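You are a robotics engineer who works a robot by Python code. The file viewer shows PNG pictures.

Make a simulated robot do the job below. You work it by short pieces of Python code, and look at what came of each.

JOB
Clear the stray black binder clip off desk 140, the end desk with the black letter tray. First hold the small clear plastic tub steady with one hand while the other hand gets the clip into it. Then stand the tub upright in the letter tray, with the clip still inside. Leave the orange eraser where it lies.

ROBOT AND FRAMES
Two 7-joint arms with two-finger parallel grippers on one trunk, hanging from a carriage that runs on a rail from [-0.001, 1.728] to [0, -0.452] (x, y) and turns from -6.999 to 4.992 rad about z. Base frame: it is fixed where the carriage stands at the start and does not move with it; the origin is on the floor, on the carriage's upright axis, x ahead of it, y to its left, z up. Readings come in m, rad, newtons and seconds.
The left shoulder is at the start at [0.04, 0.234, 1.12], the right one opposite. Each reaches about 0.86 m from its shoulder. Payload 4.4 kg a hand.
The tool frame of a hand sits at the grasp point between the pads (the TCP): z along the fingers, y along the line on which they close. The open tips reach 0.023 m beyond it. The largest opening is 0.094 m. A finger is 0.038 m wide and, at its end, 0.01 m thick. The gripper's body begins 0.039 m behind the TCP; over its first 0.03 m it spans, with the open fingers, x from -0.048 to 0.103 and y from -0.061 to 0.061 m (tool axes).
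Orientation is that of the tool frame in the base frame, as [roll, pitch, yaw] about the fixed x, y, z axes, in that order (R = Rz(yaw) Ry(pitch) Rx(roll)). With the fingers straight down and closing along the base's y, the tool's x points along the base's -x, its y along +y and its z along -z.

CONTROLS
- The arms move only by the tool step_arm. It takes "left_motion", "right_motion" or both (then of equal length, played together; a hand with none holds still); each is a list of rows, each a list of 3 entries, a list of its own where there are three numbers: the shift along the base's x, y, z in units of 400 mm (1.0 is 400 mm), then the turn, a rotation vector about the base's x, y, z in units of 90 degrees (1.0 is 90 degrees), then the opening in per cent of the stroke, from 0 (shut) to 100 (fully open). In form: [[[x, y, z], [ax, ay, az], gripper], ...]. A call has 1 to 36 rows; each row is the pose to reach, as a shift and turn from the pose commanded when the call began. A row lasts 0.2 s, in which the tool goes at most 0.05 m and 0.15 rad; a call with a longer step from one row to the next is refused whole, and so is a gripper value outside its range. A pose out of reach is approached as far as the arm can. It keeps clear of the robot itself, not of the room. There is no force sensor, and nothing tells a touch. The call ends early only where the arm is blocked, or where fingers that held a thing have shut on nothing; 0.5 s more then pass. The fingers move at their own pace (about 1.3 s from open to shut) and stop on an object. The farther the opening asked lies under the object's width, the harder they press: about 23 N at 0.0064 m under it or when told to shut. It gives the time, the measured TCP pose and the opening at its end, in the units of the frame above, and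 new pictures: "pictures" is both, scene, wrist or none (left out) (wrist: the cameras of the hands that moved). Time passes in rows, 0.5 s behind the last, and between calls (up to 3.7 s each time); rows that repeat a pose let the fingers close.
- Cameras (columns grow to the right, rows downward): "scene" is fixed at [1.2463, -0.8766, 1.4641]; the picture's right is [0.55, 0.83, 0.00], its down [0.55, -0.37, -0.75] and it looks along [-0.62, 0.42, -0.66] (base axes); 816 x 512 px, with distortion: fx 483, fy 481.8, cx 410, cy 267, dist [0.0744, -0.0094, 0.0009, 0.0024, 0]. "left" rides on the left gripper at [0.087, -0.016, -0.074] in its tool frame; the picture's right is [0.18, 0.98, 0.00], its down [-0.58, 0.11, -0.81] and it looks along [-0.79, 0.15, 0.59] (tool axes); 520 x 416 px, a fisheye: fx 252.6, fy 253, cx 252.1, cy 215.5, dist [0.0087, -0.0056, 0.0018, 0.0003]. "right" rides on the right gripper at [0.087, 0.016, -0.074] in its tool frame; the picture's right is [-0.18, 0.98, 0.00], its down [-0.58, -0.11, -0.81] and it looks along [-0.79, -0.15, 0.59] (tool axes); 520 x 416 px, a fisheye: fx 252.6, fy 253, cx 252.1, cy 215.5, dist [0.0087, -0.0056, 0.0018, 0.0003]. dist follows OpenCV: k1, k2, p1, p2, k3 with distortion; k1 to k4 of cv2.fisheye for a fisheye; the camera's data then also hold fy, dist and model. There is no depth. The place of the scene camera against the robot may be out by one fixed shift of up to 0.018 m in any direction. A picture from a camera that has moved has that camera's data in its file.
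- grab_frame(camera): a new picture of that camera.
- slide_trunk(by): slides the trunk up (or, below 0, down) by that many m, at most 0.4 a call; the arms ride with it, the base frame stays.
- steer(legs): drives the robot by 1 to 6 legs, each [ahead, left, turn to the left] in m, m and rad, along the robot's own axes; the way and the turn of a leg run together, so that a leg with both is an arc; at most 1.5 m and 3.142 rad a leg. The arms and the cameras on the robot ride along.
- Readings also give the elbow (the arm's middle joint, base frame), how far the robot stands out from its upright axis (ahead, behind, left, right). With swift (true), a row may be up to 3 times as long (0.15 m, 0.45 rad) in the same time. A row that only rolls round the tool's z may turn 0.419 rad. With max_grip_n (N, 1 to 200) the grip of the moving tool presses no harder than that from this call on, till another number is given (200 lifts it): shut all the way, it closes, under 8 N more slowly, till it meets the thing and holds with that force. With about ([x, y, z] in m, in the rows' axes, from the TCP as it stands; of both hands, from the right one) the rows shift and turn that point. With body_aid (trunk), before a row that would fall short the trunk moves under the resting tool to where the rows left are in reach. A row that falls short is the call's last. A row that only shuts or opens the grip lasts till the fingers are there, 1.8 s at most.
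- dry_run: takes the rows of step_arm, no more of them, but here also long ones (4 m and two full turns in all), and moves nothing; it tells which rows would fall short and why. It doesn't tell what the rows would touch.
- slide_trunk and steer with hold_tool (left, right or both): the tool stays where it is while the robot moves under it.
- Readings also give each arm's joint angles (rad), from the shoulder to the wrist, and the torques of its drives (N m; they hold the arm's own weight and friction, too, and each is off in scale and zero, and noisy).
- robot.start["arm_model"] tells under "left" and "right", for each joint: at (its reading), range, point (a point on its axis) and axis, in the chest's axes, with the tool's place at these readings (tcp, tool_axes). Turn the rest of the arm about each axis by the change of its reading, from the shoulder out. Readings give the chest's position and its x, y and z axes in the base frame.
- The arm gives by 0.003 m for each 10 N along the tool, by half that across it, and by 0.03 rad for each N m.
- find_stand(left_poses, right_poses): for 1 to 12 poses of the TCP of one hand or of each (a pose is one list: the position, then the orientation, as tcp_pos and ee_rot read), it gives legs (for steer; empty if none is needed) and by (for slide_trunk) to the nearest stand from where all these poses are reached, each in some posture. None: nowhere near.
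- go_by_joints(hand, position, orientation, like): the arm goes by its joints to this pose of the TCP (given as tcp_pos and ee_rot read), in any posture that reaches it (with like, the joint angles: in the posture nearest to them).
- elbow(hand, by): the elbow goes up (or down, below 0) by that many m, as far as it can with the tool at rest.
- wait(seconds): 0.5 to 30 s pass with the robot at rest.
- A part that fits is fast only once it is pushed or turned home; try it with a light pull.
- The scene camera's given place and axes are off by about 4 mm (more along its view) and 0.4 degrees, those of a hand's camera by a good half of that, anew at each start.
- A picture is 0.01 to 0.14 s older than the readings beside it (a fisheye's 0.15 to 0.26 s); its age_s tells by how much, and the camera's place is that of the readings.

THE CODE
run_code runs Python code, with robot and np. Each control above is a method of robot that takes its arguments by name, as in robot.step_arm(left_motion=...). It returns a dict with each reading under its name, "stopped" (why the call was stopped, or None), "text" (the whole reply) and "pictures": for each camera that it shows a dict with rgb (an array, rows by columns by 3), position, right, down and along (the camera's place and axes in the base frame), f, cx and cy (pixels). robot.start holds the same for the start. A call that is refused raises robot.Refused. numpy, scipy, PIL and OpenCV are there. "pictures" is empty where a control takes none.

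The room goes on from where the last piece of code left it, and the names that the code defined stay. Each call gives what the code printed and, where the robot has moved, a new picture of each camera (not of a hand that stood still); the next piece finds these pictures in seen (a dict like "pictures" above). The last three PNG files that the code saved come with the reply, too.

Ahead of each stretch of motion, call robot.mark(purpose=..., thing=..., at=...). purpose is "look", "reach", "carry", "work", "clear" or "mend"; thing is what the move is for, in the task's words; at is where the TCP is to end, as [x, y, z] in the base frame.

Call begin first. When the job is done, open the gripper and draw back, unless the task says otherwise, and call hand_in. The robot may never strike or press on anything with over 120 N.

Request:
begin()

```text
The code runs in /workdir/runs/start0.
t: 0.0
left_tcp_pos: [0.4479, -0.0027, 1.0828]
left_ee_rot: [3.141, -0.002, 3.141]
left_gripper_width: 0.094
left_joint angles: [1.499, 0.223, -1.121, 1.785, 1.595, -2.011, 1.55]
left_joint torques: [22.4, -0.36, 10.13, -1.18, -0.22, 0.32, 0.35]
left_elbow: [0.4104, 0.2928, 1.1049]
right_tcp_pos: [0.3111, -0.3715, 1.0779]
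right_ee_rot: [-3.14, -0.001, -3.14]
right_gripper_width: 0.094
right_joint angles: [0.972, 1.374, -0.464, 2.358, 1.873, -2.011, 0.988]
right_joint torques: [9.33, 8.37, 6.68, -1.68, 0.04, -0.05, -0.04]
right_elbow: [0.1293, -0.5993, 1.0942]
trunk travel left (down, up): [-0.257, 0.513]
robot x, y, heading: [-0.0022, 0.0009, -0.001]
stands out: [0.498, 0.094, 0.358, 0.676]
chest position: [0.0001, 0.0004, 1.1199]
chest axes: [[1.0, 0.0, 0.0], [0.0, 1.0, 0.0], [0.0, 0.0, 1.0]]
at 0 s; pictures: scene, right, left
```

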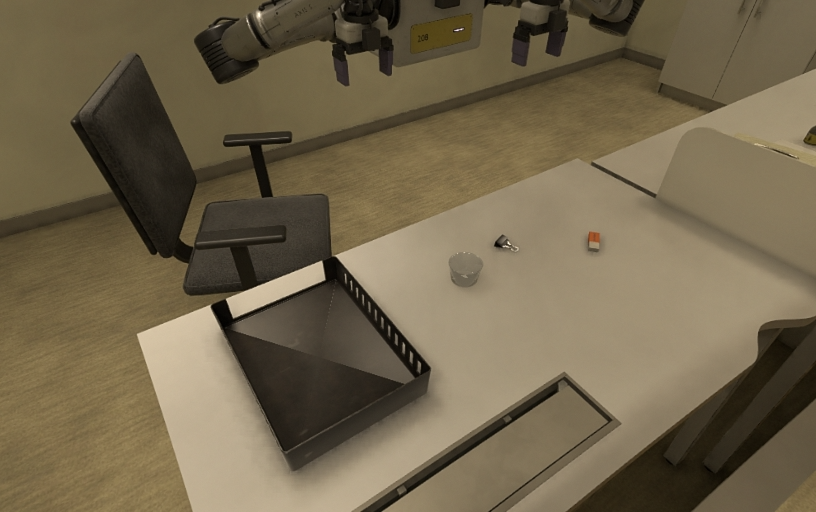

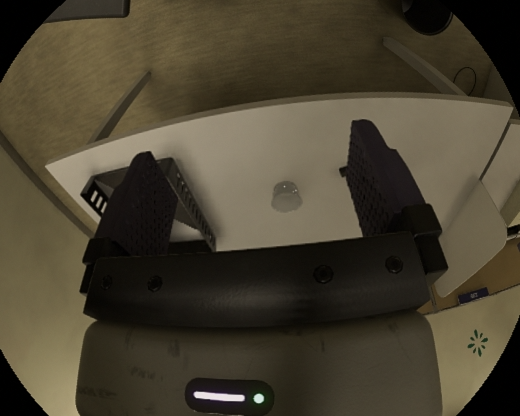

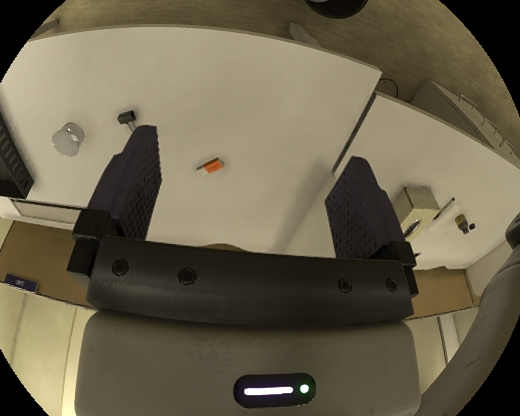

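```python
import cv2, json
from PIL import Image
S=robot.start
print(S.keys())
print(S['text'])
print(S['arm_model'])
for k,p in S['pictures'].items():
    print(k,{a:b for a,b in p.items() if a!='rgb'})
def crop(p,box,s,name,gain=1.0):
    im=p['rgb'] if isinstance(p,dict) else p
    x0,y0,x1,y1=box
    c=cv2.resize(np.asarray(im)[y0:y1,x0:x1],None,fx=s,fy=s,interpolation=cv2.INTER_CUBIC)
    c=np.clip(c.astype(float)*gain,0,255).astype(np.uint8)
    Image.fromarray(c).save(name)
P0=S['pictures']
crop(P0['scene'],(430,210,630,310),6,'a.png',1.4)
crop(P0['left'],(30,90,170,180),8,'b.png',1.3)
crop(P0['right'],(250,140,370,230),8,'c.png',1.7)
```

```text
dict_keys(['stopped', 'text', 't', 'left_tcp_pos', 'left_ee_rot', 'left_gripper_width', 'left_joint angles', 'left_joint torques', 'left_elbow', 'right_tcp_pos', 'right_ee_rot', 'right_gripper_width', 'right_joint angles', 'right_joint torques', 'right_elbow', 'trunk travel left (down, up)', 'robot x, y, heading', 'stands out', 'chest position', 'chest axes', 'pictures', 'arm_model'])
t: 0.0
left_tcp_pos: [0.4479, -0.0027, 1.0828]
left_ee_rot: [3.141, -0.002, 3.141]
left_gripper_width: 0.094
left_joint angles: [1.499, 0.223, -1.121, 1.785, 1.595, -2.011, 1.55]
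left_joint torques: [22.4, -0.36, 10.13, -1.18, -0.22, 0.32, 0.35]
left_elbow: [0.4104, 0.2928, 1.1049]
right_tcp_pos: [0.3111, -0.3715, 1.0779]
right_ee_rot: [-3.14, -0.001, -3.14]
right_gripper_width: 0.094
right_joint angles: [0.972, 1.374, -0.464, 2.358, 1.873, -2.011, 0.988]
right_joint torques: [9.33, 8.37, 6.68, -1.68, 0.04, -0.05, -0.04]
right_elbow: [0.1293, -0.5993, 1.0942]
trunk travel left (down, up): [-0.257, 0.513]
robot x, y, heading: [-0.0022, 0.0009, -0.001]
stands out: [0.498, 0.094, 0.358, 0.676]
chest position: [0.0001, 0.0004, 1.1199]
chest axes: [[1.0, 0.0, 0.0], [0.0, 1.0, 0.0], [0.0, 0.0, 1.0]]
{'left': {'at': [1.49959, 0.2241, -1.1205, 1.78495, 1.59453, -2.00992, 1.55038], 'range': [[-1.15192, 2.96706], [-0.40143, 2.56563], [-2.56563, 2.56563], [0.03491, 2.51327], [-2.86234, 2.86234], [-2.00713, 2.00713], [-3.00197, 3.00197]], 'point': [[0.04, 0.1614, 0.0], [0.04, 0.2344, 0.0], [0.1493, 0.2593, -0.0078], [0.4114, 0.2901, -0.0129], [0.4446, 0.1968, 0.0321], [0.4487, -0.0035, 0.1262], [0.4487, -0.0035, 0.0712]], 'axis': [[0.0, -1.0, 0.0], [0.0712, 0.0, 0.9975], [-0.9725, -0.2222, 0.0694], [0.0324, -0.4244, -0.9049], [-0.0187, 0.905, -0.4251], [-0.9998, -0.0206, 0.0001], [0.0001, -0.0001, 1.0]], 'slides': [False, False, False, False, False, False, False], 'tcp': [0.4487, -0.0035, -0.0358], 'tool_axes': [[-1.0, -0.0001, 0.0001], [-0.0001, 1.0, 0.0001], [-0.0001, 0.0001, -1.0]]}, 'right': {'at': [0.97197, 1.37288, -0.46513, 2.35811, 1.87221, -2.0101, 0.98821], 'range': [[-1.15192, 2.96706], [-0.40143, 2.56563], [-2.56563, 2.56563], [0.03491, 2.51327], [-2.86234, 2.86234], [-2.00713, 2.00713], [-3.00197, 3.00197]], 'point': [[0.04, -0.1614, 0.0], [0.04, -0.2343, 0.0], [0.0582, -0.3445, -0.0124], [0.1279, -0.5988, -0.0261], [0.2025, -0.5396, 0.0265], [0.3124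, -0.3721, 0.1205], [0.3124, -0.3721, 0.0655]], 'axis': [[0.0, -1.0, 0.0], [-0.5636, 0.0, -0.826], [0.1624, -0.9805, -0.1108], [-0.4711, -0.1757, 0.8644], [0.4968, 0.7569, 0.4246], [0.8359, -0.5489, 0.0006], [0.0001, -0.0009, -1.0]], 'slides': [False, False, False, False, False, False, False], 'tcp': [0.3124, -0.3722, -0.0415], 'tool_axes': [[-1.0, -0.0015, -0.0001], [-0.0015, 1.0, -0.0009], [0.0001, -0.0009, -1.0]]}}
scene {'position': array([ 1.2463, -0.8766,  1.4641]), 'right': array([0.5548, 0.832 , 0.    ]), 'down': array([ 0.5503, -0.367 , -0.75  ]), 'along': array([-0.624 ,  0.4161, -0.6614]), 'f': 483.0, 'cx': 410.0, 'cy': 267.0, 'fy': 481.8, 'dist': array([ 0.0744, -0.0094,  0.0009,  0.0024,  0.    ]), 'model': 'radial', 'age_s': 0.11}
right {'position': array([ 0.2264, -0.3567,  1.1532]), 'right': array([ 0.1834,  0.983 , -0.0019]), 'down': array([ 0.5807, -0.1068,  0.8071]), 'along': array([ 0.7932, -0.1492, -0.5904]), 'f': 252.6, 'cx': 252.1, 'cy': 215.5, 'fy': 253.0, 'dist': array([ 0.0087, -0.0056,  0.0018,  0.0003]), 'model': 'fisheye', 'age_s': 0.197}
left {'position': array([ 0.3622, -0.0186,  1.1575]), 'right': array([-1.848e-01,  9.828e-01,  4.000e-04]), 'down': array([0.5807, 0.1089, 0.8069]), 'along': array([ 0.7929,  0.1493, -0.5908]), 'f': 252.6, 'cx': 252.1, 'cy': 215.5, 'fy': 253.0, 'dist': array([ 0.0087, -0.0056,  0.0018,  0.0003]), 'model': 'fisheye', 'age_s': 0.233}
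at 0 s; pictures: a.png, b.png, c.png
```

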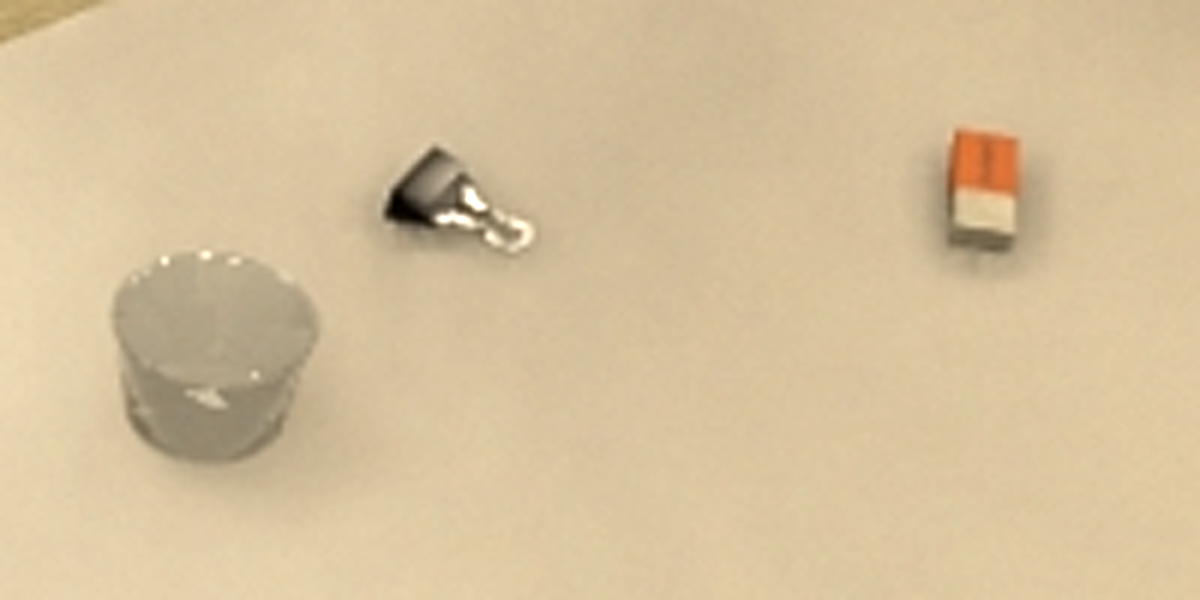

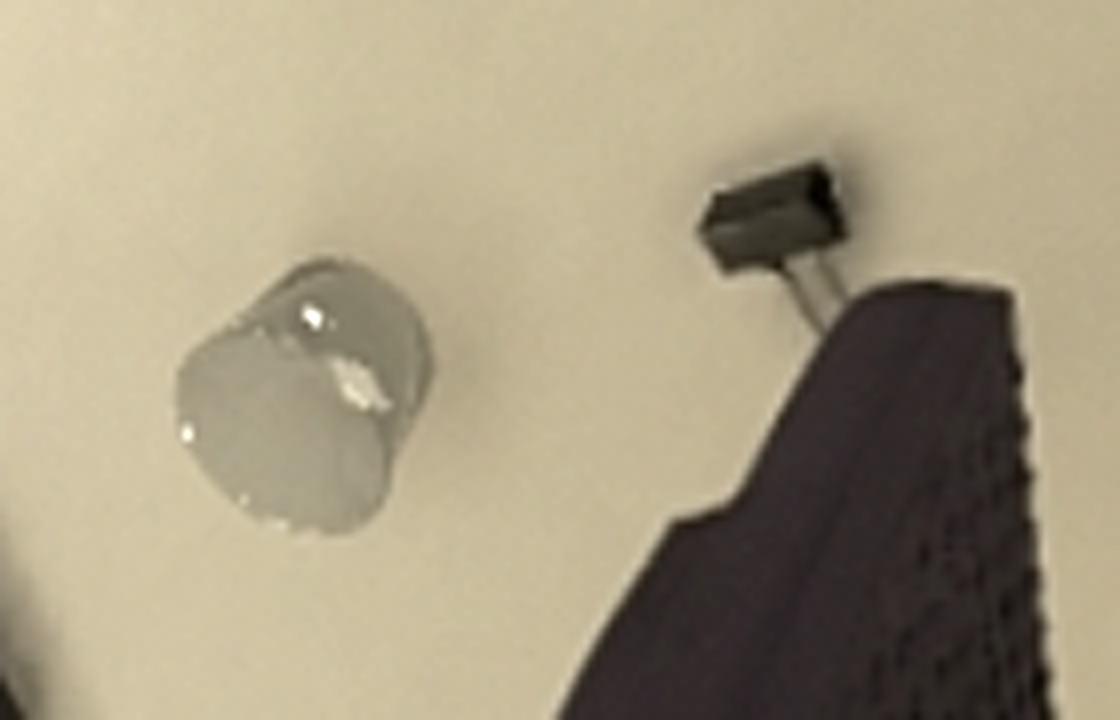

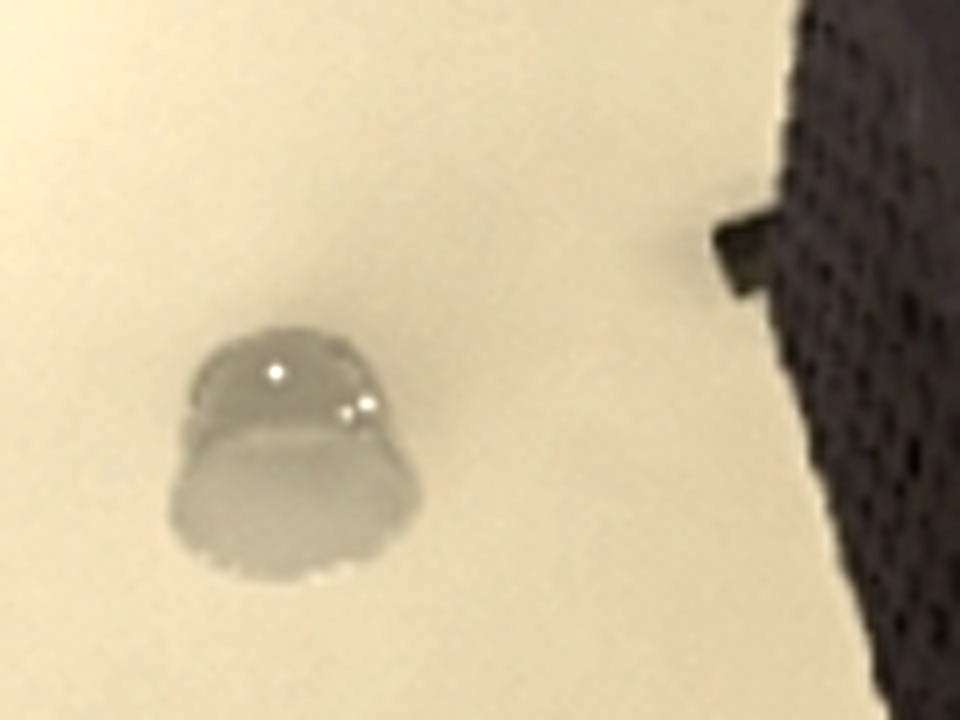

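```python
from scipy.spatial.transform import Rotation as Rot
from scipy.optimize import least_squares
def Kof(p): return np.array([[p['f'],0,p['cx']],[0,p['fy'],p['cy']],[0,0,1.]])
def Rof(p): return np.array([p['right'],p['down'],p['along']]).T
def ray(p,uv):
    uv=np.array(uv,float).reshape(-1,1,2)
    if p['model']=='fisheye':
        xd=(uv[:,0,0]-p['cx'])/p['f']; yd=(uv[:,0,1]-p['cy'])/p['fy']
        td=np.hypot(xd,yd); th=td.copy(); k=p['dist']
        for _ in range(20): th=td/(1+k[0]*th**2+k[1]*th**4+k[2]*th**6+k[3]*th**8)
        d=np.stack([np.sin(th)*xd/td,np.sin(th)*yd/td,np.cos(th)],1)
    else:
        n=cv2.undistortPoints(uv,Kof(p),np.array(p['dist']))[:,0]
        d=np.c_[n,np.ones(len(n))]
    d=d@Rof(p).T
    d/=np.linalg.norm(d,axis=1)[:,None]
    return d[0] if len(d)==1 else d
def proj(p,X):
    X=np.array(X,float).reshape(-1,3)
    c=(X-p['position'])@np.linalg.inv(Rof(p)).T
    if p['model']=='fisheye':
        r=np.hypot(c[:,0],c[:,1]); th=np.arctan2(r,c[:,2]);k=p['dist']
        td=th*(1+k[0]*th**2+k[1]*th**4+k[2]*th**6+k[3]*th**8)
        o=np.stack([p['cx']+p['f']*td*c[:,0]/r,p['cy']+p['fy']*td*c[:,1]/r],1)
    else:
        o=cv2.projectPoints(c,np.zeros(3),np.zeros(3),Kof(p),np.array(p['dist']))[0][:,0]
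    return o[0] if len(o)==1 else o
def onz(p,uv,z):
    d=ray(p,uv); return p['position']+d*(z-p['position'][2])/d[2]
def tri(obs):
    A=np.zeros((3,3));b=np.zeros(3)
    for p,uv in obs:
        d=ray(p,uv);M=np.eye(3)-np.outer(d,d);A+=M;b+=M@p['position']
    X=np.linalg.solve(A,b)
    return X,[np.round(proj(p,X)-np.array(uv),1) for p,uv in obs]
def uncrop(box,s,uv): return (box[0]+(uv[0]+.5)/s-.5, box[1]+(uv[1]+.5)/s-.5)
np.set_printoptions(precision=4,suppress=True)
sc,L0,R0=P0['scene'],P0['left'],P0['right']
A=lambda u,v:uncrop((430,210),6,(u,v));B=lambda u,v:uncrop((30,90),8,(u,v));C=lambda u,v:uncrop((250,140),8,(u,v))
print('rim',tri([(sc,A(215,320)),(L0,B(282,432)),(R0,C(295,503))]))
print('rim LR',tri([(L0,B(282,432)),(R0,C(295,503))]))
print('clip',tri([(sc,A(435,190)),(L0,B(772,220))]))
print('eraser',tri([(sc,A(985,165)),(L0,(213.5,166))]))
print('desk corner',tri([(sc,(579,158)),(L0,(381,70)),(R0,(513,106))]))
print('desk corner2',tri([(sc,(137,334)),(R0,(47,166))]))
crop(sc,(190,235,450,485),4,'a.png',1.8)
crop(R0,(30,130,240,270),5,'b.png',2)
crop(L0,(0,0,520,416),2,'c.png',1.3)
```

```text
rim (array([ 0.6723, -0.3568,  0.7965]), [array([-1.1,  1.3]), array([-1.2,  0.2]), array([2.3, 0.2])])
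rim LR (array([ 0.68  , -0.3617,  0.788 ]), [array([-0.2,  0.4]), array([ 0.1, -0.4])])
clip (array([ 0.6274, -0.2095,  0.7638]), [array([-1., -0.]), array([0.8, 0.7])])
eraser (array([ 0.7348, -0.029 ,  0.7651]), [array([-2. ,  0.7]), array([1.3, 1.6])])
desk corner (array([0.4531, 0.2302, 0.7539]), [array([-3.8,  2.9]), array([3.1, 2.7]), array([1.4, 2.1])])
desk corner2 (array([ 0.4527, -0.9608,  0.7497]), [array([3.7, 1.7]), array([-2.3,  0.6])])
at 0 s; pictures: a.png, b.png, c.png
```

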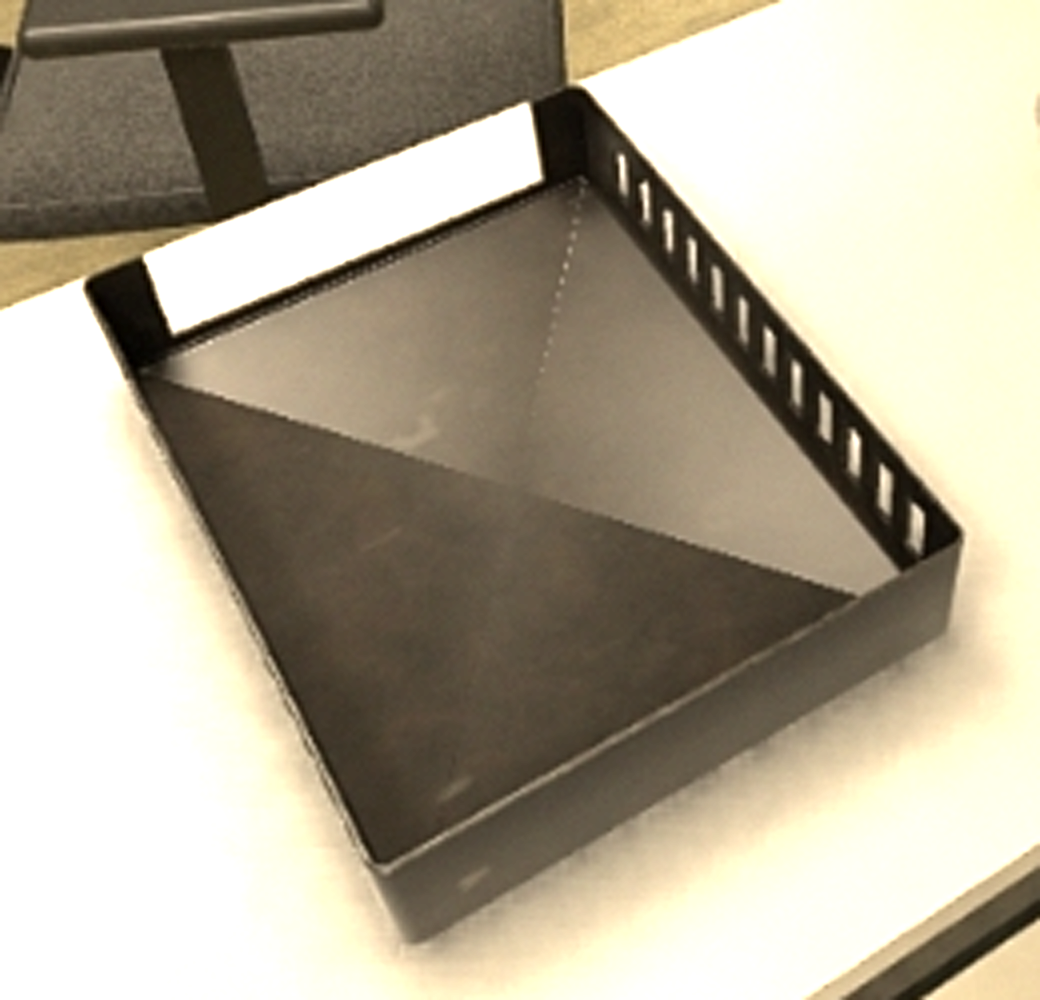

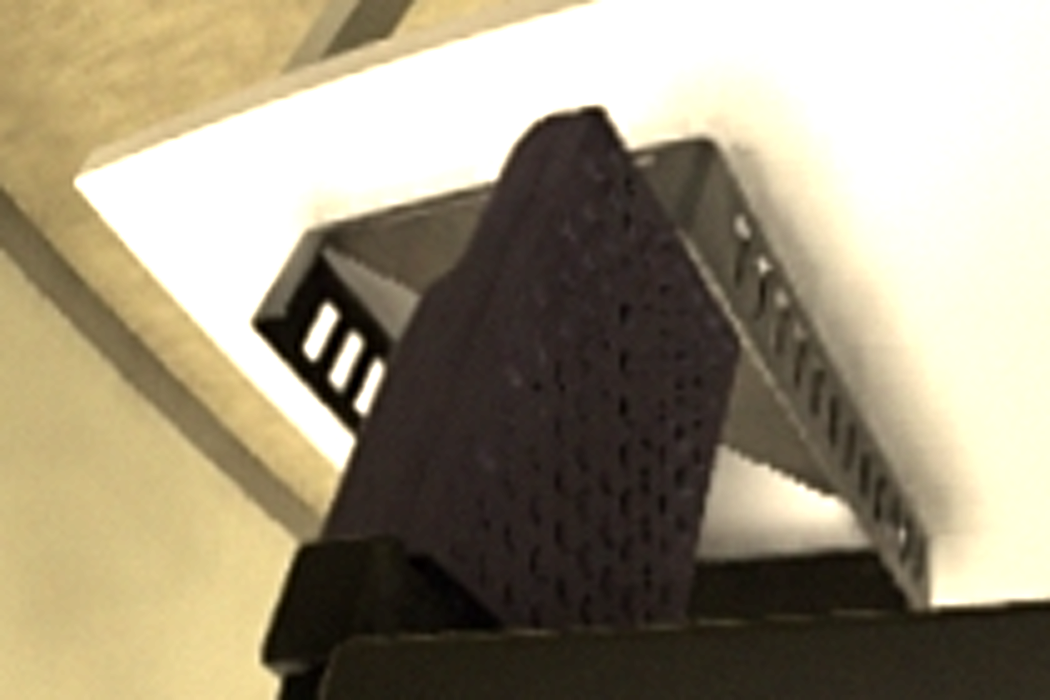

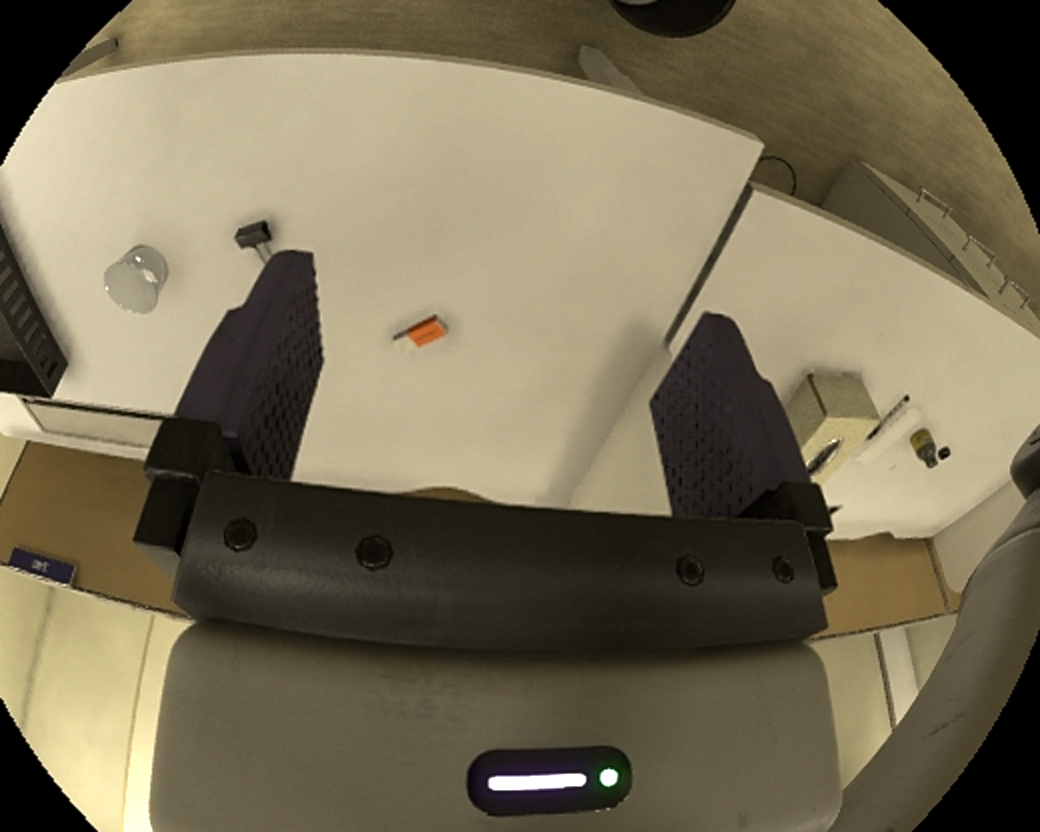

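```python
def circ(c,r,n=180):
    t=np.linspace(0,2*np.pi,n); return np.c_[c[0]+r*np.cos(t),c[1]+r*np.sin(t),np.full(n,c[2])]
def cd(p,X,pts):
    q=proj(p,X); out=[]
    for u in pts:
        a=q[:-1];b=q[1:];d=b-a
        t=np.clip(((u-a)*d).sum(1)/((d*d).sum(1)+1e-12),0,1)
        out.append(np.linalg.norm(a+t[:,None]*d-u,axis=1).min())
    return out
rimS=[A(*x) for x in [(112,315),(130,275),(165,258),(205,252),(250,260),(295,285),(319,325),(300,365),(255,385),(200,385),(150,368),(120,340)]]
botS=[A(*x) for x in [(130,425),(160,450),(205,461),(250,452),(280,428)]]
rimL=[B(*x) for x in [(177,385),(195,350),(250,330),(385,440),(388,485),(365,522),(325,535),(275,525),(230,497),(187,440)]]
botL=[B(*x) for x in [(290,270),(330,257),(380,272),(420,315),(434,360)]]
rimR=[C(*x) for x in [(170,510),(195,555),(275,581),(350,567),(405,535),(422,495),(290,427),(230,437)]]
botR=[C(*x) for x in [(195,385),(230,345),(290,326),(340,338),(375,375)]]
def shifted(p,d):
    q=dict(p);q['position']=p['position']+d;return q
def res(x):
    cx,cy,z0,h,r0,r1=x[:6]; s=shifted(sc,x[6:9])
    o=[]
    for p,a,b in [(s,rimS,botS),(L0,rimL,botL),(R0,rimR,botR)]:
        o+=cd(p,circ((cx,cy,z0+h),r1),np.array(a))+cd(p,circ((cx,cy,z0),r0),np.array(b))
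    return np.r_[o,x[6:9]/0.02]
r=least_squares(res,[.68,-.36,.745,.045,.025,.032,0,0,0],x_scale=0.01)
print(r.x,np.abs(r.fun).max())
print('corner LR',tri([(L0,(381,72)),(R0,(513,106))]))
sc2=shifted(sc,r.x[6:9])
T=lambda u,v:uncrop((190,235),4,(u,v))
for z in (0.74,0.75):
    print(z,'bottom',onz(sc2,T(412,942),z),onz(sc2,T(948,630),z),onz(sc2,T(585,178),z),onz(sc2,T(140,372),z))
    print('R0',onz(R0,uncrop((30,130),5,(712,140)),z),onz(R0,uncrop((30,130),5,(312,230)),z),onz(R0,uncrop((30,130),5,(930,540)),z))
for z in (0.80,0.81,0.82):
    print(z,'top',onz(sc2,T(380,868),z),onz(sc2,T(963,537),z),onz(sc2,T(580,86),z),onz(sc2,T(84,283),z))
for z in (0.745,0.76):
    print(z,[onz(sc2,A(*u),z) for u in [(437,147),(392,190),(385,217),(432,226),(475,182),(533,240)]])
    print(z,[onz(L0,B(*u),z) for u in [(715,193),(822,160),(698,232),(808,198),(725,273),(846,235)]])
crop(sc,(485,225,530,260),24,'a.png',1.3)
crop(L0,(108,102,148,138),24,'b.png',1.6)
crop(L0,(0,265,50,300),16,'c.png',1.6)
```

```text
[ 0.6798 -0.3612  0.7462  0.0431  0.0278  0.0358  0.0066 -0.0057 -0.0117] 0.7262424477414117
corner LR (array([0.4534, 0.2281, 0.7482]), [array([ 0.9, -0.9]), array([-0.5,  0.7])])
0.74 bottom [ 0.8655 -0.8351  0.74  ] [ 0.8672 -0.591   0.74  ] [ 0.5248 -0.5898  0.74  ] [ 0.5294 -0.8314  0.74  ]
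R0 [ 0.5383 -0.5947  0.74  ] [ 0.5349 -0.8366  0.74  ] [ 0.8774 -0.5971  0.74  ]
0.75 bottom [ 0.871  -0.8357  0.75  ] [ 0.8726 -0.5951  0.75  ] [ 0.535  -0.5939  0.75  ] [ 0.5395 -0.8321  0.75  ]
R0 [ 0.5308 -0.5889  0.75  ] [ 0.5274 -0.825   0.75  ] [ 0.8617 -0.5913  0.75  ]
0.8 top [ 0.8672 -0.8379  0.8   ] [ 0.8668 -0.5848  0.8   ] [ 0.5211 -0.5841  0.8   ] [ 0.5216 -0.8396  0.8   ]
0.81 top [ 0.8731 -0.8386  0.81  ] [ 0.8728 -0.5893  0.81  ] [ 0.5323 -0.5886  0.81  ] [ 0.5328 -0.8403  0.81  ]
0.82 top [ 0.879  -0.8393  0.82  ] [ 0.8787 -0.5939  0.82  ] [ 0.5435 -0.5932  0.82  ] [ 0.5441 -0.841   0.82  ]
0.745 [array([ 0.6088, -0.1874,  0.745 ]), array([ 0.6198, -0.2205,  0.745 ]), array([ 0.6311, -0.2339,  0.745 ]), array([ 0.6454, -0.2226,  0.745 ]), array([ 0.634 , -0.1903,  0.745 ]), array([ 0.6731, -0.1965,  0.745 ])]
0.745 [array([ 0.6308, -0.235 ,  0.745 ]), array([ 0.62  , -0.2042,  0.745 ]), array([ 0.6429, -0.2418,  0.745 ]), array([ 0.6314, -0.2093,  0.745 ]), array([ 0.6554, -0.236 ,  0.745 ]), array([ 0.6419, -0.2002,  0.745 ])]
0.76 [array([ 0.6224, -0.2021,  0.76  ]), array([ 0.6333, -0.2345,  0.76  ]), array([ 0.6443, -0.2477,  0.76  ]), array([ 0.6583, -0.2366,  0.76  ]), array([ 0.6471, -0.2049,  0.76  ]), array([ 0.6854, -0.211 ,  0.76  ])]
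0.76 [array([ 0.6211, -0.2272,  0.76  ]), array([ 0.6107, -0.1975,  0.76  ]), array([ 0.6326, -0.2337,  0.76  ]), array([ 0.6216, -0.2024,  0.76  ]), array([ 0.6447, -0.2281,  0.76  ]), array([ 0.6318, -0.1936,  0.76  ])]
at 0 s; pictures: a.png, b.png, c.png
```

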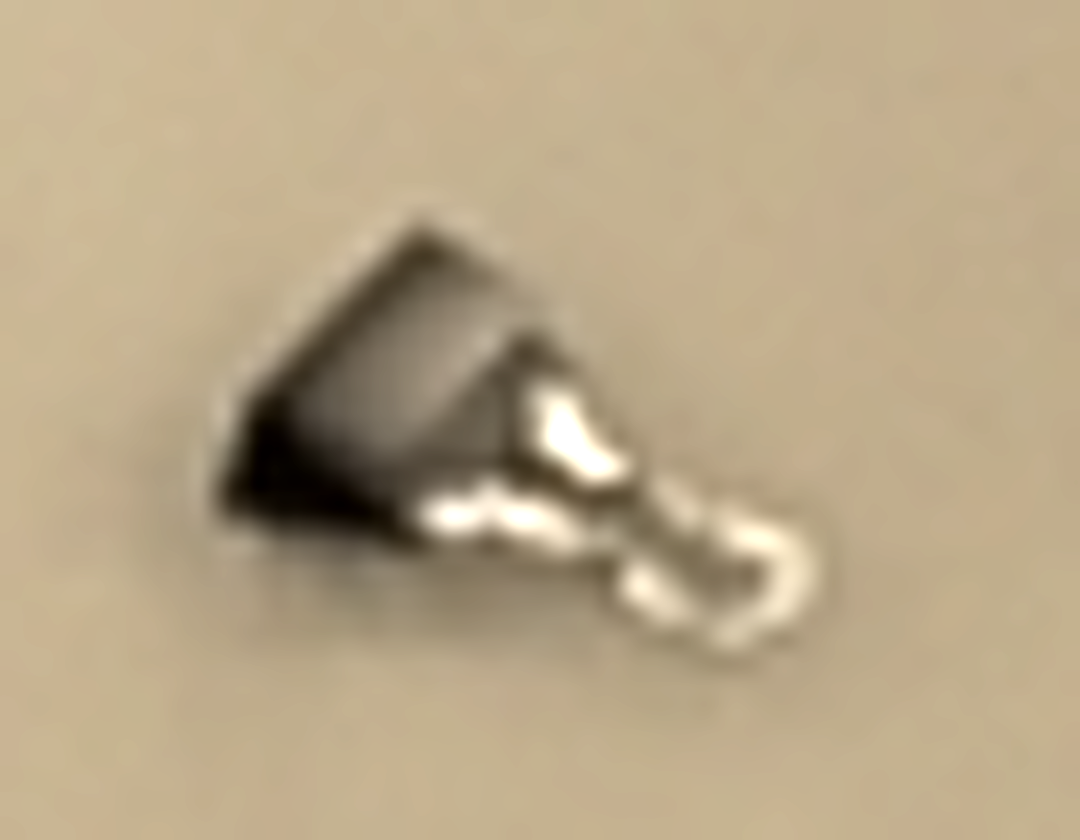

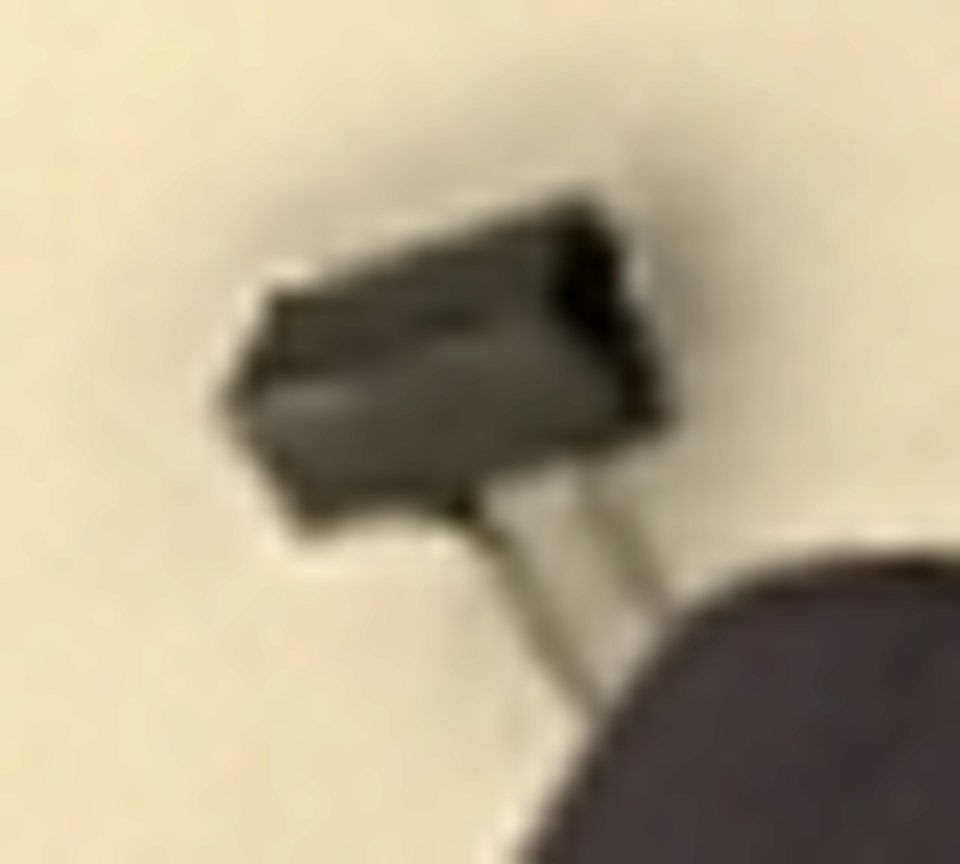

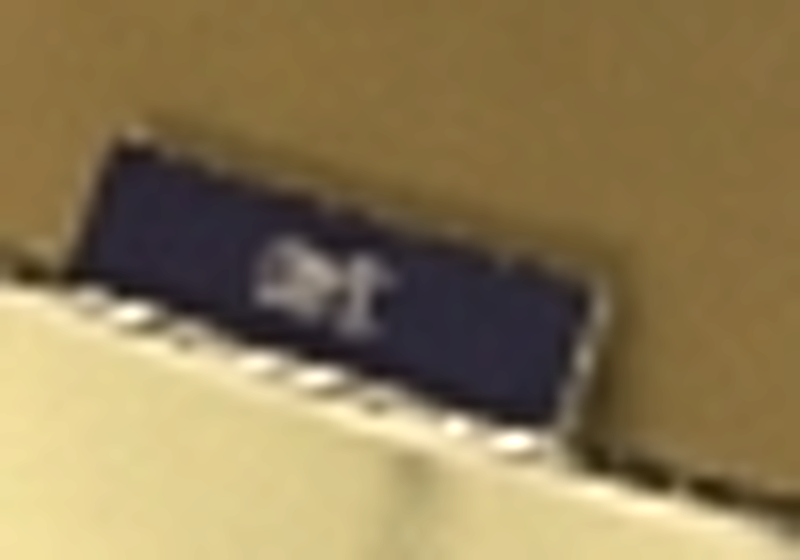

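```python
crop(sc,(310,0,420,100),9,'a.png',2.2)
crop(sc,(490,0,600,80),9,'b.png',2.2)
crop(R0,(0,0,520,416),2,'c.png',2)
def RT(e): return Rot.from_euler('xyz',e).as_matrix()
RL=RT(S['left_ee_rot']);pL=np.array(S['left_tcp_pos'])
def toolpt(p,R,t,uv,ax,val):
    d=R.T@ray(p,uv);o=R.T@(p['position']-t);return o+d*(val-o[ax])/d[ax]
for uv in [(313,254),(324,355),(293,480),(238,440)]: print(toolpt(L0,RL,pL,np.array(uv)/2,1,-0.047))
for uv in [(705,313),(650,402),(672,515)]: print(toolpt(L0,RL,pL,np.array(uv)/2,1,0.047))
print('chair')
for z in (0.45,0.5,0.55): print(z,[onz(sc2,u,z) for u in [(328,195),(207,204),(185,288)]])
for z in (0.65,0.7,0.75): print(z,[onz(sc2,u,z) for u in [(224,137),(290,134),(197,238),(285,232)]])
for z in (0.9,1.0,1.05,1.1): print(z,[onz(sc2,u,z) for u in [(134,53),(75,120)]])
print('seat corner',tri([(sc2,(328,195)),(R0,(128,16))]))
for z in (0.45,0.5): print(onz(R0,(128,16),z),onz(R0,(50,22),z))
for uv in [(395,67),(480,47)]:
    d=ray(sc2,uv);print('trunk',sc2['position']+d*(0.1-sc2['position'][0])/d[0])
```

```text
[ 0.0187 -0.047   0.0185]
[-0.0156 -0.047   0.0197]
[-0.0194 -0.047  -0.0177]
[ 0.0181 -0.047  -0.032 ]
[0.0197 0.047  0.0174]
[-0.0161  0.047   0.0176]
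[-0.0165  0.047  -0.0192]
chair
0.45 [array([-0.2063, -0.2807,  0.45  ]), array([-0.3919, -0.6735,  0.45  ]), array([ 0.016 , -0.8571,  0.45  ])]
0.5 [array([-0.1335, -0.3107,  0.5   ]), array([-0.3098, -0.684 ,  0.5   ]), array([ 0.0777, -0.8583,  0.5   ])]
0.55 [array([-0.0607, -0.3408,  0.55  ]), array([-0.2278, -0.6944,  0.55  ]), array([ 0.1394, -0.8596,  0.55  ])]
0.65 [array([-0.4538, -0.5394,  0.65  ]), array([-0.3513, -0.3345,  0.65  ]), array([ 0.0833, -0.7847,  0.65  ]), array([ 0.1863, -0.5809,  0.65  ])]
0.7 [array([-0.3475, -0.5607,  0.7   ]), array([-0.2513, -0.3686,  0.7   ]), array([ 0.1562, -0.7908,  0.7   ]), array([ 0.2528, -0.5997,  0.7   ])]
0.75 [array([-0.2411, -0.5821,  0.75  ]), array([-0.1513, -0.4027,  0.75  ]), array([ 0.2291, -0.7969,  0.75  ]), array([ 0.3193, -0.6185,  0.75  ])]
0.9 [array([-0.6583, -0.6988,  0.9   ]), array([-0.204 , -0.9259,  0.9   ])]
1.0 [array([-0.3123, -0.732 ,  1.    ]), array([ 0.0597, -0.918 ,  1.    ])]
1.05 [array([-0.1393, -0.7486,  1.05  ]), array([ 0.1916, -0.9141,  1.05  ])]
1.1 [array([ 0.0337, -0.7653,  1.1   ]), array([ 0.3235, -0.9102,  1.1   ])]
seat corner (array([ 0.2478, -0.5011,  0.7869]), [array([-13. ,  -4.4]), array([23.6,  3.2])])
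[ 0.2315 -0.694   0.45  ] [ 0.1196 -0.9416  0.45  ]
[ 0.2311 -0.67    0.5   ] [ 0.1272 -0.9     0.5   ]
trunk [ 0.1    -0.1632  0.9824]
trunk [0.1    0.135  0.9808]
at 0 s; pictures: a.png, b.png, c.png
```

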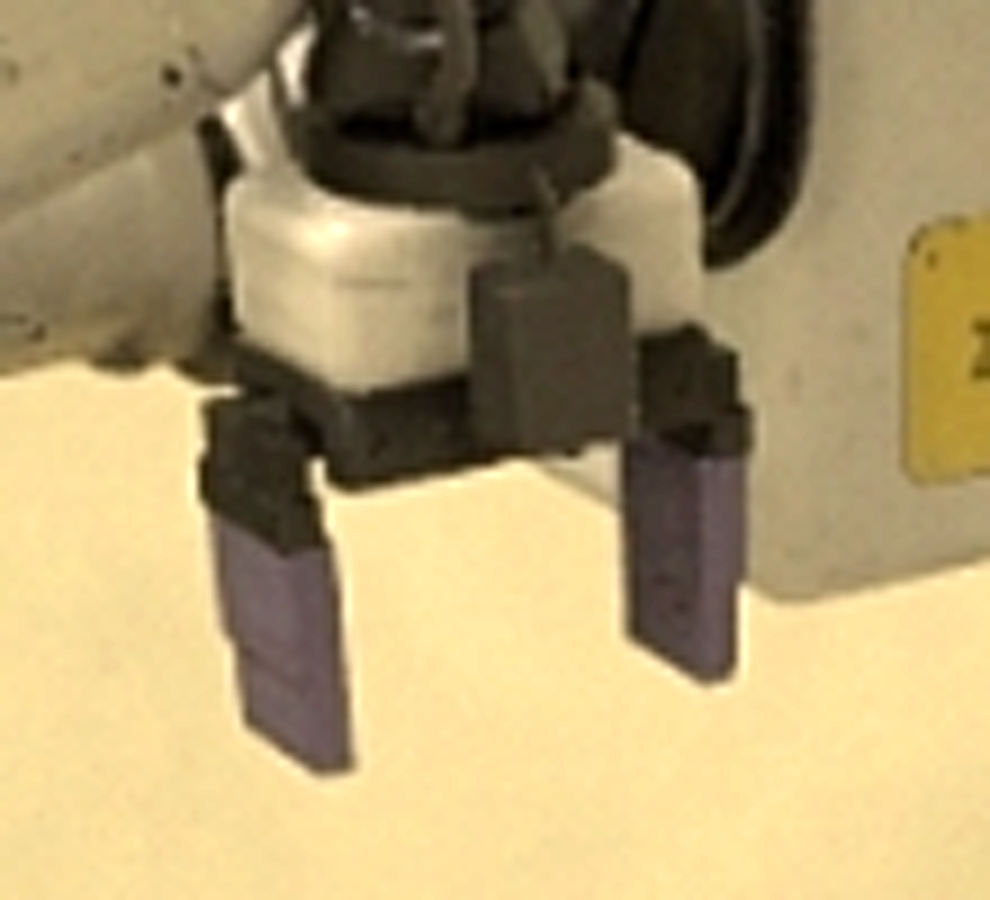

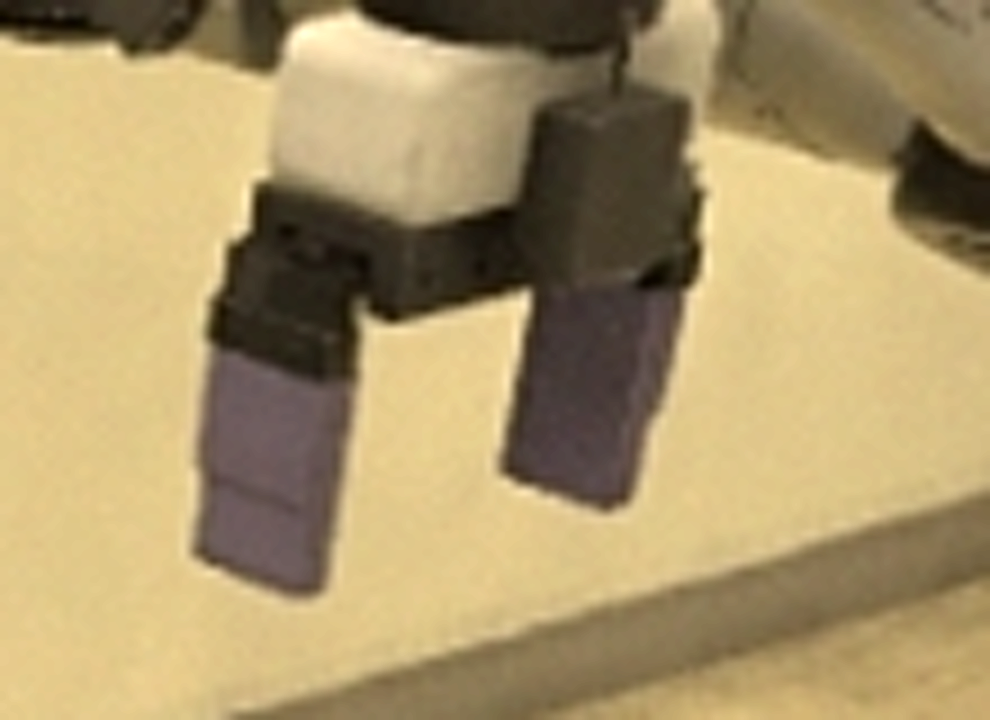

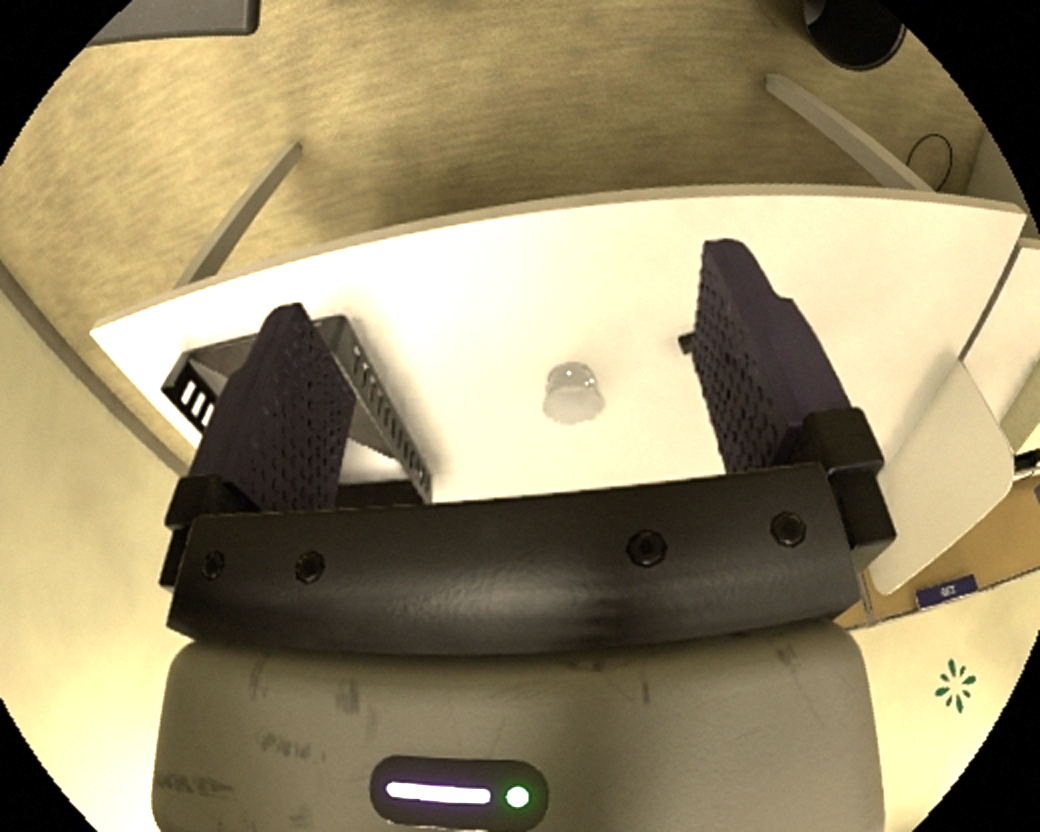

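```python
AM=S['arm_model']
def fk(h,q,chest):
    m=AM[h];R=np.eye(3);t=np.zeros(3);pts=[];axs=[]
    for i in range(7):
        a=np.array(m['axis'][i]);a=a/np.linalg.norm(a);p=np.array(m['point'][i])
        pts.append(R@p+t+chest);axs.append(R@a)
        Ri=Rot.from_rotvec(a*(q[i]-m['at'][i])).as_matrix()
        t=R@(p-Ri@p)+t;R=R@Ri
    return R@np.array(m['tcp'])+t+chest,R@np.array(m['tool_axes']).T,np.array(pts),np.array(axs)
def ik(h,q,chest,p,R,n=40):
    q=np.array(q,float);rg=np.array(AM[h]['range'])
    for _ in range(n):
        t,Rc,pts,axs=fk(h,q,chest)
        e=np.r_[p-t,0.3*Rot.from_matrix(R@Rc.T).as_rotvec()]
        if np.linalg.norm(e)<1e-4:break
        J=np.r_[np.cross(axs,t-pts).T,0.3*axs.T]
        q=np.clip(q+J.T@np.linalg.solve(J@J.T+1e-4*np.eye(6),e),rg[:,0],rg[:,1])
    return q,np.linalg.norm(e),pts
D=np.radians
Rz=lambda a:Rot.from_euler('z',D(a)).as_matrix()
Ry=lambda a:Rot.from_euler('y',D(a)).as_matrix()
DOWN=np.diag([-1.,1,-1])
def Rlean(yaw,beta): return Rz(yaw)@Ry(-beta)@DOWN       # camera behind/under
def Rside(yaw,alpha): return Rlean(yaw,90-alpha)@Rz(180)  # camera on top
print(Rside(0,18))
TUB=np.array([0.680,-0.361,0.746])
def track(h,q,chest,path,show=4):
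    for i,(p,R) in enumerate(path):
        q,e,pts=ik(h,q,chest,p,R)
        if (show and i%show==0) or i==len(path)-1 or e>2e-3: print(' ',i,np.round(q,2),round(e,4),'elb',np.round(pts[3],3))
    return q
pR0=np.array(S['right_tcp_pos']);pL0=np.array(S['left_tcp_pos'])
for cy in (-0.36,):
  ch=np.array([0,cy,1.12])
  for sg in (1,-1):
    print('right',cy,sg)
    p0=pR0+[0,cy,0];p1=TUB+[0,0,0.046]
    path=[(p0+(p1-p0)*s,Rlean(45*s,72*s)@Rz(sg*180*s)) for s in np.linspace(0,1,21)]
    q=track('right',S['right_joint angles'],ch,path)
    p2=np.array([0.66,-0.712,0.8])
    q=track('right',q,ch,[(p1+(p2-p1)*s,Rside(45*(1-s),18)) for s in np.linspace(0,1,9)])
  print('left')
  p0=pL0+[0,cy,0];p1=np.array([0.64,-0.215,0.772]);p2=TUB+[0,0.012,0.07]
  q=track('left',S['left_joint angles'],ch,[(p0+(p1-p0)*s,Rlean(20*s,0)) for s in np.linspace(0,1,13)])
  q=track('left',q,ch,[(p1+(p2-p1)*s,Rlean(20-110*s,30*s)) for s in np.linspace(0,1,13)])
# box on -x side of the gripper, from scene picture
RR=RT(S['right_ee_rot'])
for nm,R,t,box in (('r',RR,pR0,(310,0)),('l',RL,pL0,(490,0))):
    for X in [(-0.019,-0.047,0.023),(-0.019,0.047,0.023),(0.019,0.047,0.023),(-0.03,-0.045,-0.039),(-0.048,-0.015,-0.039),(-0.048,0.015,-0.039),(-0.048,0.015,-0.08)]:
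        print(nm,X,np.round((proj(sc2,t+R@np.array(X))-box+.5)*9))
```

```text
[[ 0.309   0.      0.9511]
 [ 0.     -1.      0.    ]
 [ 0.9511  0.     -0.309 ]]
right -0.36 1
  0 [ 0.97  1.38 -0.46  2.36  1.87 -2.01  0.99] 0.0 elb [ 0.127 -0.959  1.094]
  4 [ 0.94  1.1  -0.61  2.39  1.44 -1.88  1.56] 0.0 elb [ 0.204 -0.921  1.032]
  8 [ 0.82  0.86 -0.71  2.3   0.99 -1.7   2.01] 0.0 elb [ 0.246 -0.866  0.961]
  12 [ 0.66  0.61 -0.69  2.09  0.64 -1.4   2.35] 0.0 elb [ 0.253 -0.793  0.883]
  16 [ 0.54  0.32 -0.59  1.75  0.54 -1.    2.57] 0.0 elb [ 0.247 -0.696  0.823]
  20 [ 0.6   0.07 -0.52  1.21  0.96 -0.56  2.5 ] 0.0 elb [ 0.274 -0.605  0.826]
  0 [ 0.6   0.07 -0.52  1.21  0.96 -0.56  2.5 ] 0.0 elb [ 0.274 -0.605  0.826]
  4 [ 0.4   0.19 -0.23  1.48  0.57 -0.6   2.84] 0.0 elb [ 0.211 -0.657  0.791]
  8 [ 0.33  0.22  0.07  1.52  0.33 -0.62  3.  ] 0.0 elb [ 0.187 -0.679  0.785]
right -0.36 -1
  0 [ 0.97  1.38 -0.46  2.36  1.87 -2.01  0.99] 0.0 elb [ 0.127 -0.959  1.094]
  4 [ 0.91  1.08 -0.57  2.39  1.43 -1.91  0.3 ] 0.0 elb [ 0.207 -0.917  1.024]
  8 [ 0.88  0.9  -0.78  2.3   1.01 -1.65 -0.47] 0.0 elb [ 0.246 -0.875  0.978]
  12 [ 0.89  0.77 -1.01  2.09  0.71 -1.23 -1.2 ] 0.0 elb [ 0.274 -0.835  0.951]
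  16 [ 0.95  0.61 -1.24  1.75  0.52 -0.72 -1.84] 0.0 elb [ 0.31  -0.784  0.94 ]
  20 [ 1.01  0.35 -1.43  1.21  0.26 -0.12 -2.28] 0.0001 elb [ 0.35  -0.693  0.932]
  0 [ 1.01  0.35 -1.43  1.21  0.26 -0.12 -2.28] 0.0001 elb [ 0.35  -0.693  0.932]
  4 [ 0.72  0.6  -1.01  1.48  0.04 -0.39 -2.22] 0.0 elb [ 0.265 -0.786  0.887]
  8 [ 0.53  0.75 -0.72  1.52 -0.11 -0.53 -2.06] 0.0 elb [ 0.205 -0.835  0.883]
left
  0 [ 1.5   0.23 -1.12  1.79  1.59 -2.01  1.55] 0.0001 elb [ 0.411 -0.069  1.106]
  4 [ 1.35  0.36 -1.21  1.71  1.39 -1.87  1.4 ] 0.0 elb [ 0.394 -0.022  1.051]
  8 [ 1.23  0.41 -1.28  1.48  1.24 -1.69  1.24] 0.0 elb [ 0.378 -0.005  1.009]
  12 [ 1.15  0.34 -1.31  1.07  1.17 -1.47  1.05] 0.0 elb [ 0.374 -0.03   0.977]
  0 [ 1.15  0.34 -1.31  1.07  1.17 -1.47  1.05] 0.0 elb [ 0.374 -0.03   0.977]
  4 [ 1.18  0.31 -1.38  1.14  1.12 -1.33  0.53] 0.0 elb [ 0.381 -0.039  0.987]
  8 [ 1.19  0.28 -1.35  1.09  1.25 -1.15 -0.16] 0.0 elb [ 0.384 -0.051  0.989]
  12 [ 1.21  0.11 -1.24  0.74  1.58 -1.22 -1.09] 0.0001 elb [ 0.395 -0.113  0.996]
r (-0.019, -0.047, 0.023) [370. 796.]
r (-0.019, 0.047, 0.023) [709. 713.]
r (0.019, 0.047, 0.023) [629. 665.]
r (-0.03, -0.045, -0.039) [378. 530.]
r (-0.048, -0.015, -0.039) [535. 528.]
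r (-0.048, 0.015, -0.039) [649. 503.]
r (-0.048, 0.015, -0.08) [642. 305.]
l (-0.019, -0.047, 0.023) [320. 626.]
l (-0.019, 0.047, 0.023) [594. 547.]
l (0.019, 0.047, 0.023) [486. 506.]
l (-0.03, -0.045, -0.039) [405. 366.]
l (-0.048, -0.015, -0.039) [553. 361.]
l (-0.048, 0.015, -0.039) [644. 336.]
l (-0.048, 0.015, -0.08) [684. 144.]
at 0 s; pictures: none, as the robot has not moved
```

```python
from scipy.spatial import cKDTree
def boxpts(lo,hi,st=0.004):
    g=[np.linspace(a,b,max(2,int((b-a)/st)+1)) for a,b in zip(lo,hi)]
    X=np.stack(np.meshgrid(*g,indexing='ij'),-1).reshape(-1,3)
    m=(np.isclose(X,lo)|np.isclose(X,hi)).any(1);return X[m]
def hand(h,w):
    s=1 if h=='right' else -1
    parts={}
    f=np.r_[boxpts((-.019,w/2,0),(.019,w/2+.010,.023),.002),boxpts((-.019,w/2,-.045),(.019,w/2+.014,0),.002)]
    parts['fing']=np.r_[f,f*[1,-1,1]]
    parts['body']=boxpts((-.033,-.05,-.095),(.033,.05,-.039))
    parts['box']=boxpts((-.048,-.017,-.092),(-.03,.017,-.046))
    parts['wrist']=boxpts((-.042,-.042,-.2),(.042,.042,-.095),.006)
    Rc=np.array([[-.18*s,.98,0],[-.58,-.11*s,-.81],[-.79,-.15*s,.59]]).T
    parts['cam']=boxpts((-.022,-.02,-.03),(.022,.02,.004))@Rc.T+[.087,.016*s,-.074]
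    return parts
def place(parts,p,R): return {k:v@R.T+p for k,v in parts.items()}
def clear(a,b):
    o=[]
    for kb,vb in b.items():
        t=cKDTree(vb)
        for ka,va in a.items(): o.append((round(t.query(va,distance_upper_bound=0.06)[0].min(),3),ka,kb))
    return sorted(o)[:3]
HR=hand('right',0.07);HL=hand('left',0.042)
u=lambda a:np.array([np.cos(D(a)),np.sin(D(a)),0])
for yr in (30,45,55):
  for yl,be in ((-90,30),(-90,40),(-105,35),(-120,30),(-75,40)):
    a=place(HR,TUB+[0,0,.045]-0.007*u(yr),Rside(yr,18))
    Rl=Rlean(yl,be);pl=TUB+[0,0,.046]-0.013*u(yl)-Rl@[.019,0,.023]
    print(yr,yl,be,pl,[(float(x),y,z) for x,y,z in clear(a,place(HL,pl,Rl))])
```

```text
30 -90 30 [ 0.68   -0.353   0.8214] [(0.001, 'body', 'fing'), (0.001, 'fing', 'fing'), (0.014, 'cam', 'box')]
30 -90 40 [ 0.68   -0.3478  0.8218] [(0.0, 'fing', 'fing'), (0.003, 'body', 'fing'), (0.021, 'body', 'body')]
30 -105 35 [ 0.6828 -0.3507  0.8217] [(0.0, 'fing', 'fing'), (0.006, 'body', 'fing'), (0.023, 'cam', 'box')]
30 -120 30 [ 0.684  -0.354   0.8214] [(0.001, 'fing', 'fing'), (0.009, 'body', 'fing'), (0.02, 'cam', 'box')]
30 -75 40 [ 0.6766 -0.3482  0.8218] [(0.0, 'fing', 'fing'), (0.001, 'body', 'fing'), (0.012, 'body', 'body')]
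45 -90 30 [ 0.68   -0.353   0.8214] [(0.0, 'fing', 'fing'), (0.005, 'body', 'fing'), (0.016, 'cam', 'box')]
45 -90 40 [ 0.68   -0.3478  0.8218] [(0.001, 'fing', 'fing'), (0.006, 'body', 'fing'), (0.029, 'cam', 'box')]
45 -105 35 [ 0.6828 -0.3507  0.8217] [(0.0, 'fing', 'fing'), (0.009, 'body', 'fing'), (0.026, 'cam', 'box')]
45 -120 30 [ 0.684  -0.354   0.8214] [(0.0, 'fing', 'fing'), (0.014, 'body', 'fing'), (0.023, 'cam', 'box')]
45 -75 40 [ 0.6766 -0.3482  0.8218] [(0.0, 'fing', 'fing'), (0.003, 'body', 'fing'), (0.021, 'body', 'body')]
55 -90 30 [ 0.68   -0.353   0.8214] [(0.0, 'fing', 'fing'), (0.007, 'body', 'fing'), (0.018, 'cam', 'box')]
55 -90 40 [ 0.68   -0.3478  0.8218] [(0.0, 'fing', 'fing'), (0.009, 'body', 'fing'), (0.031, 'cam', 'box')]
55 -105 35 [ 0.6828 -0.3507  0.8217] [(0.0, 'fing', 'fing'), (0.012, 'body', 'fing'), (0.028, 'cam', 'box')]
55 -120 30 [ 0.684  -0.354   0.8214] [(0.002, 'fing', 'fing'), (0.018, 'body', 'fing'), (0.024, 'cam', 'box')]
55 -75 40 [ 0.6766 -0.3482  0.8218] [(0.0, 'fing', 'fing'), (0.006, 'body', 'fing'), (0.027, 'cam', 'box')]
at 0 s; pictures: none, as the robot has not moved
```

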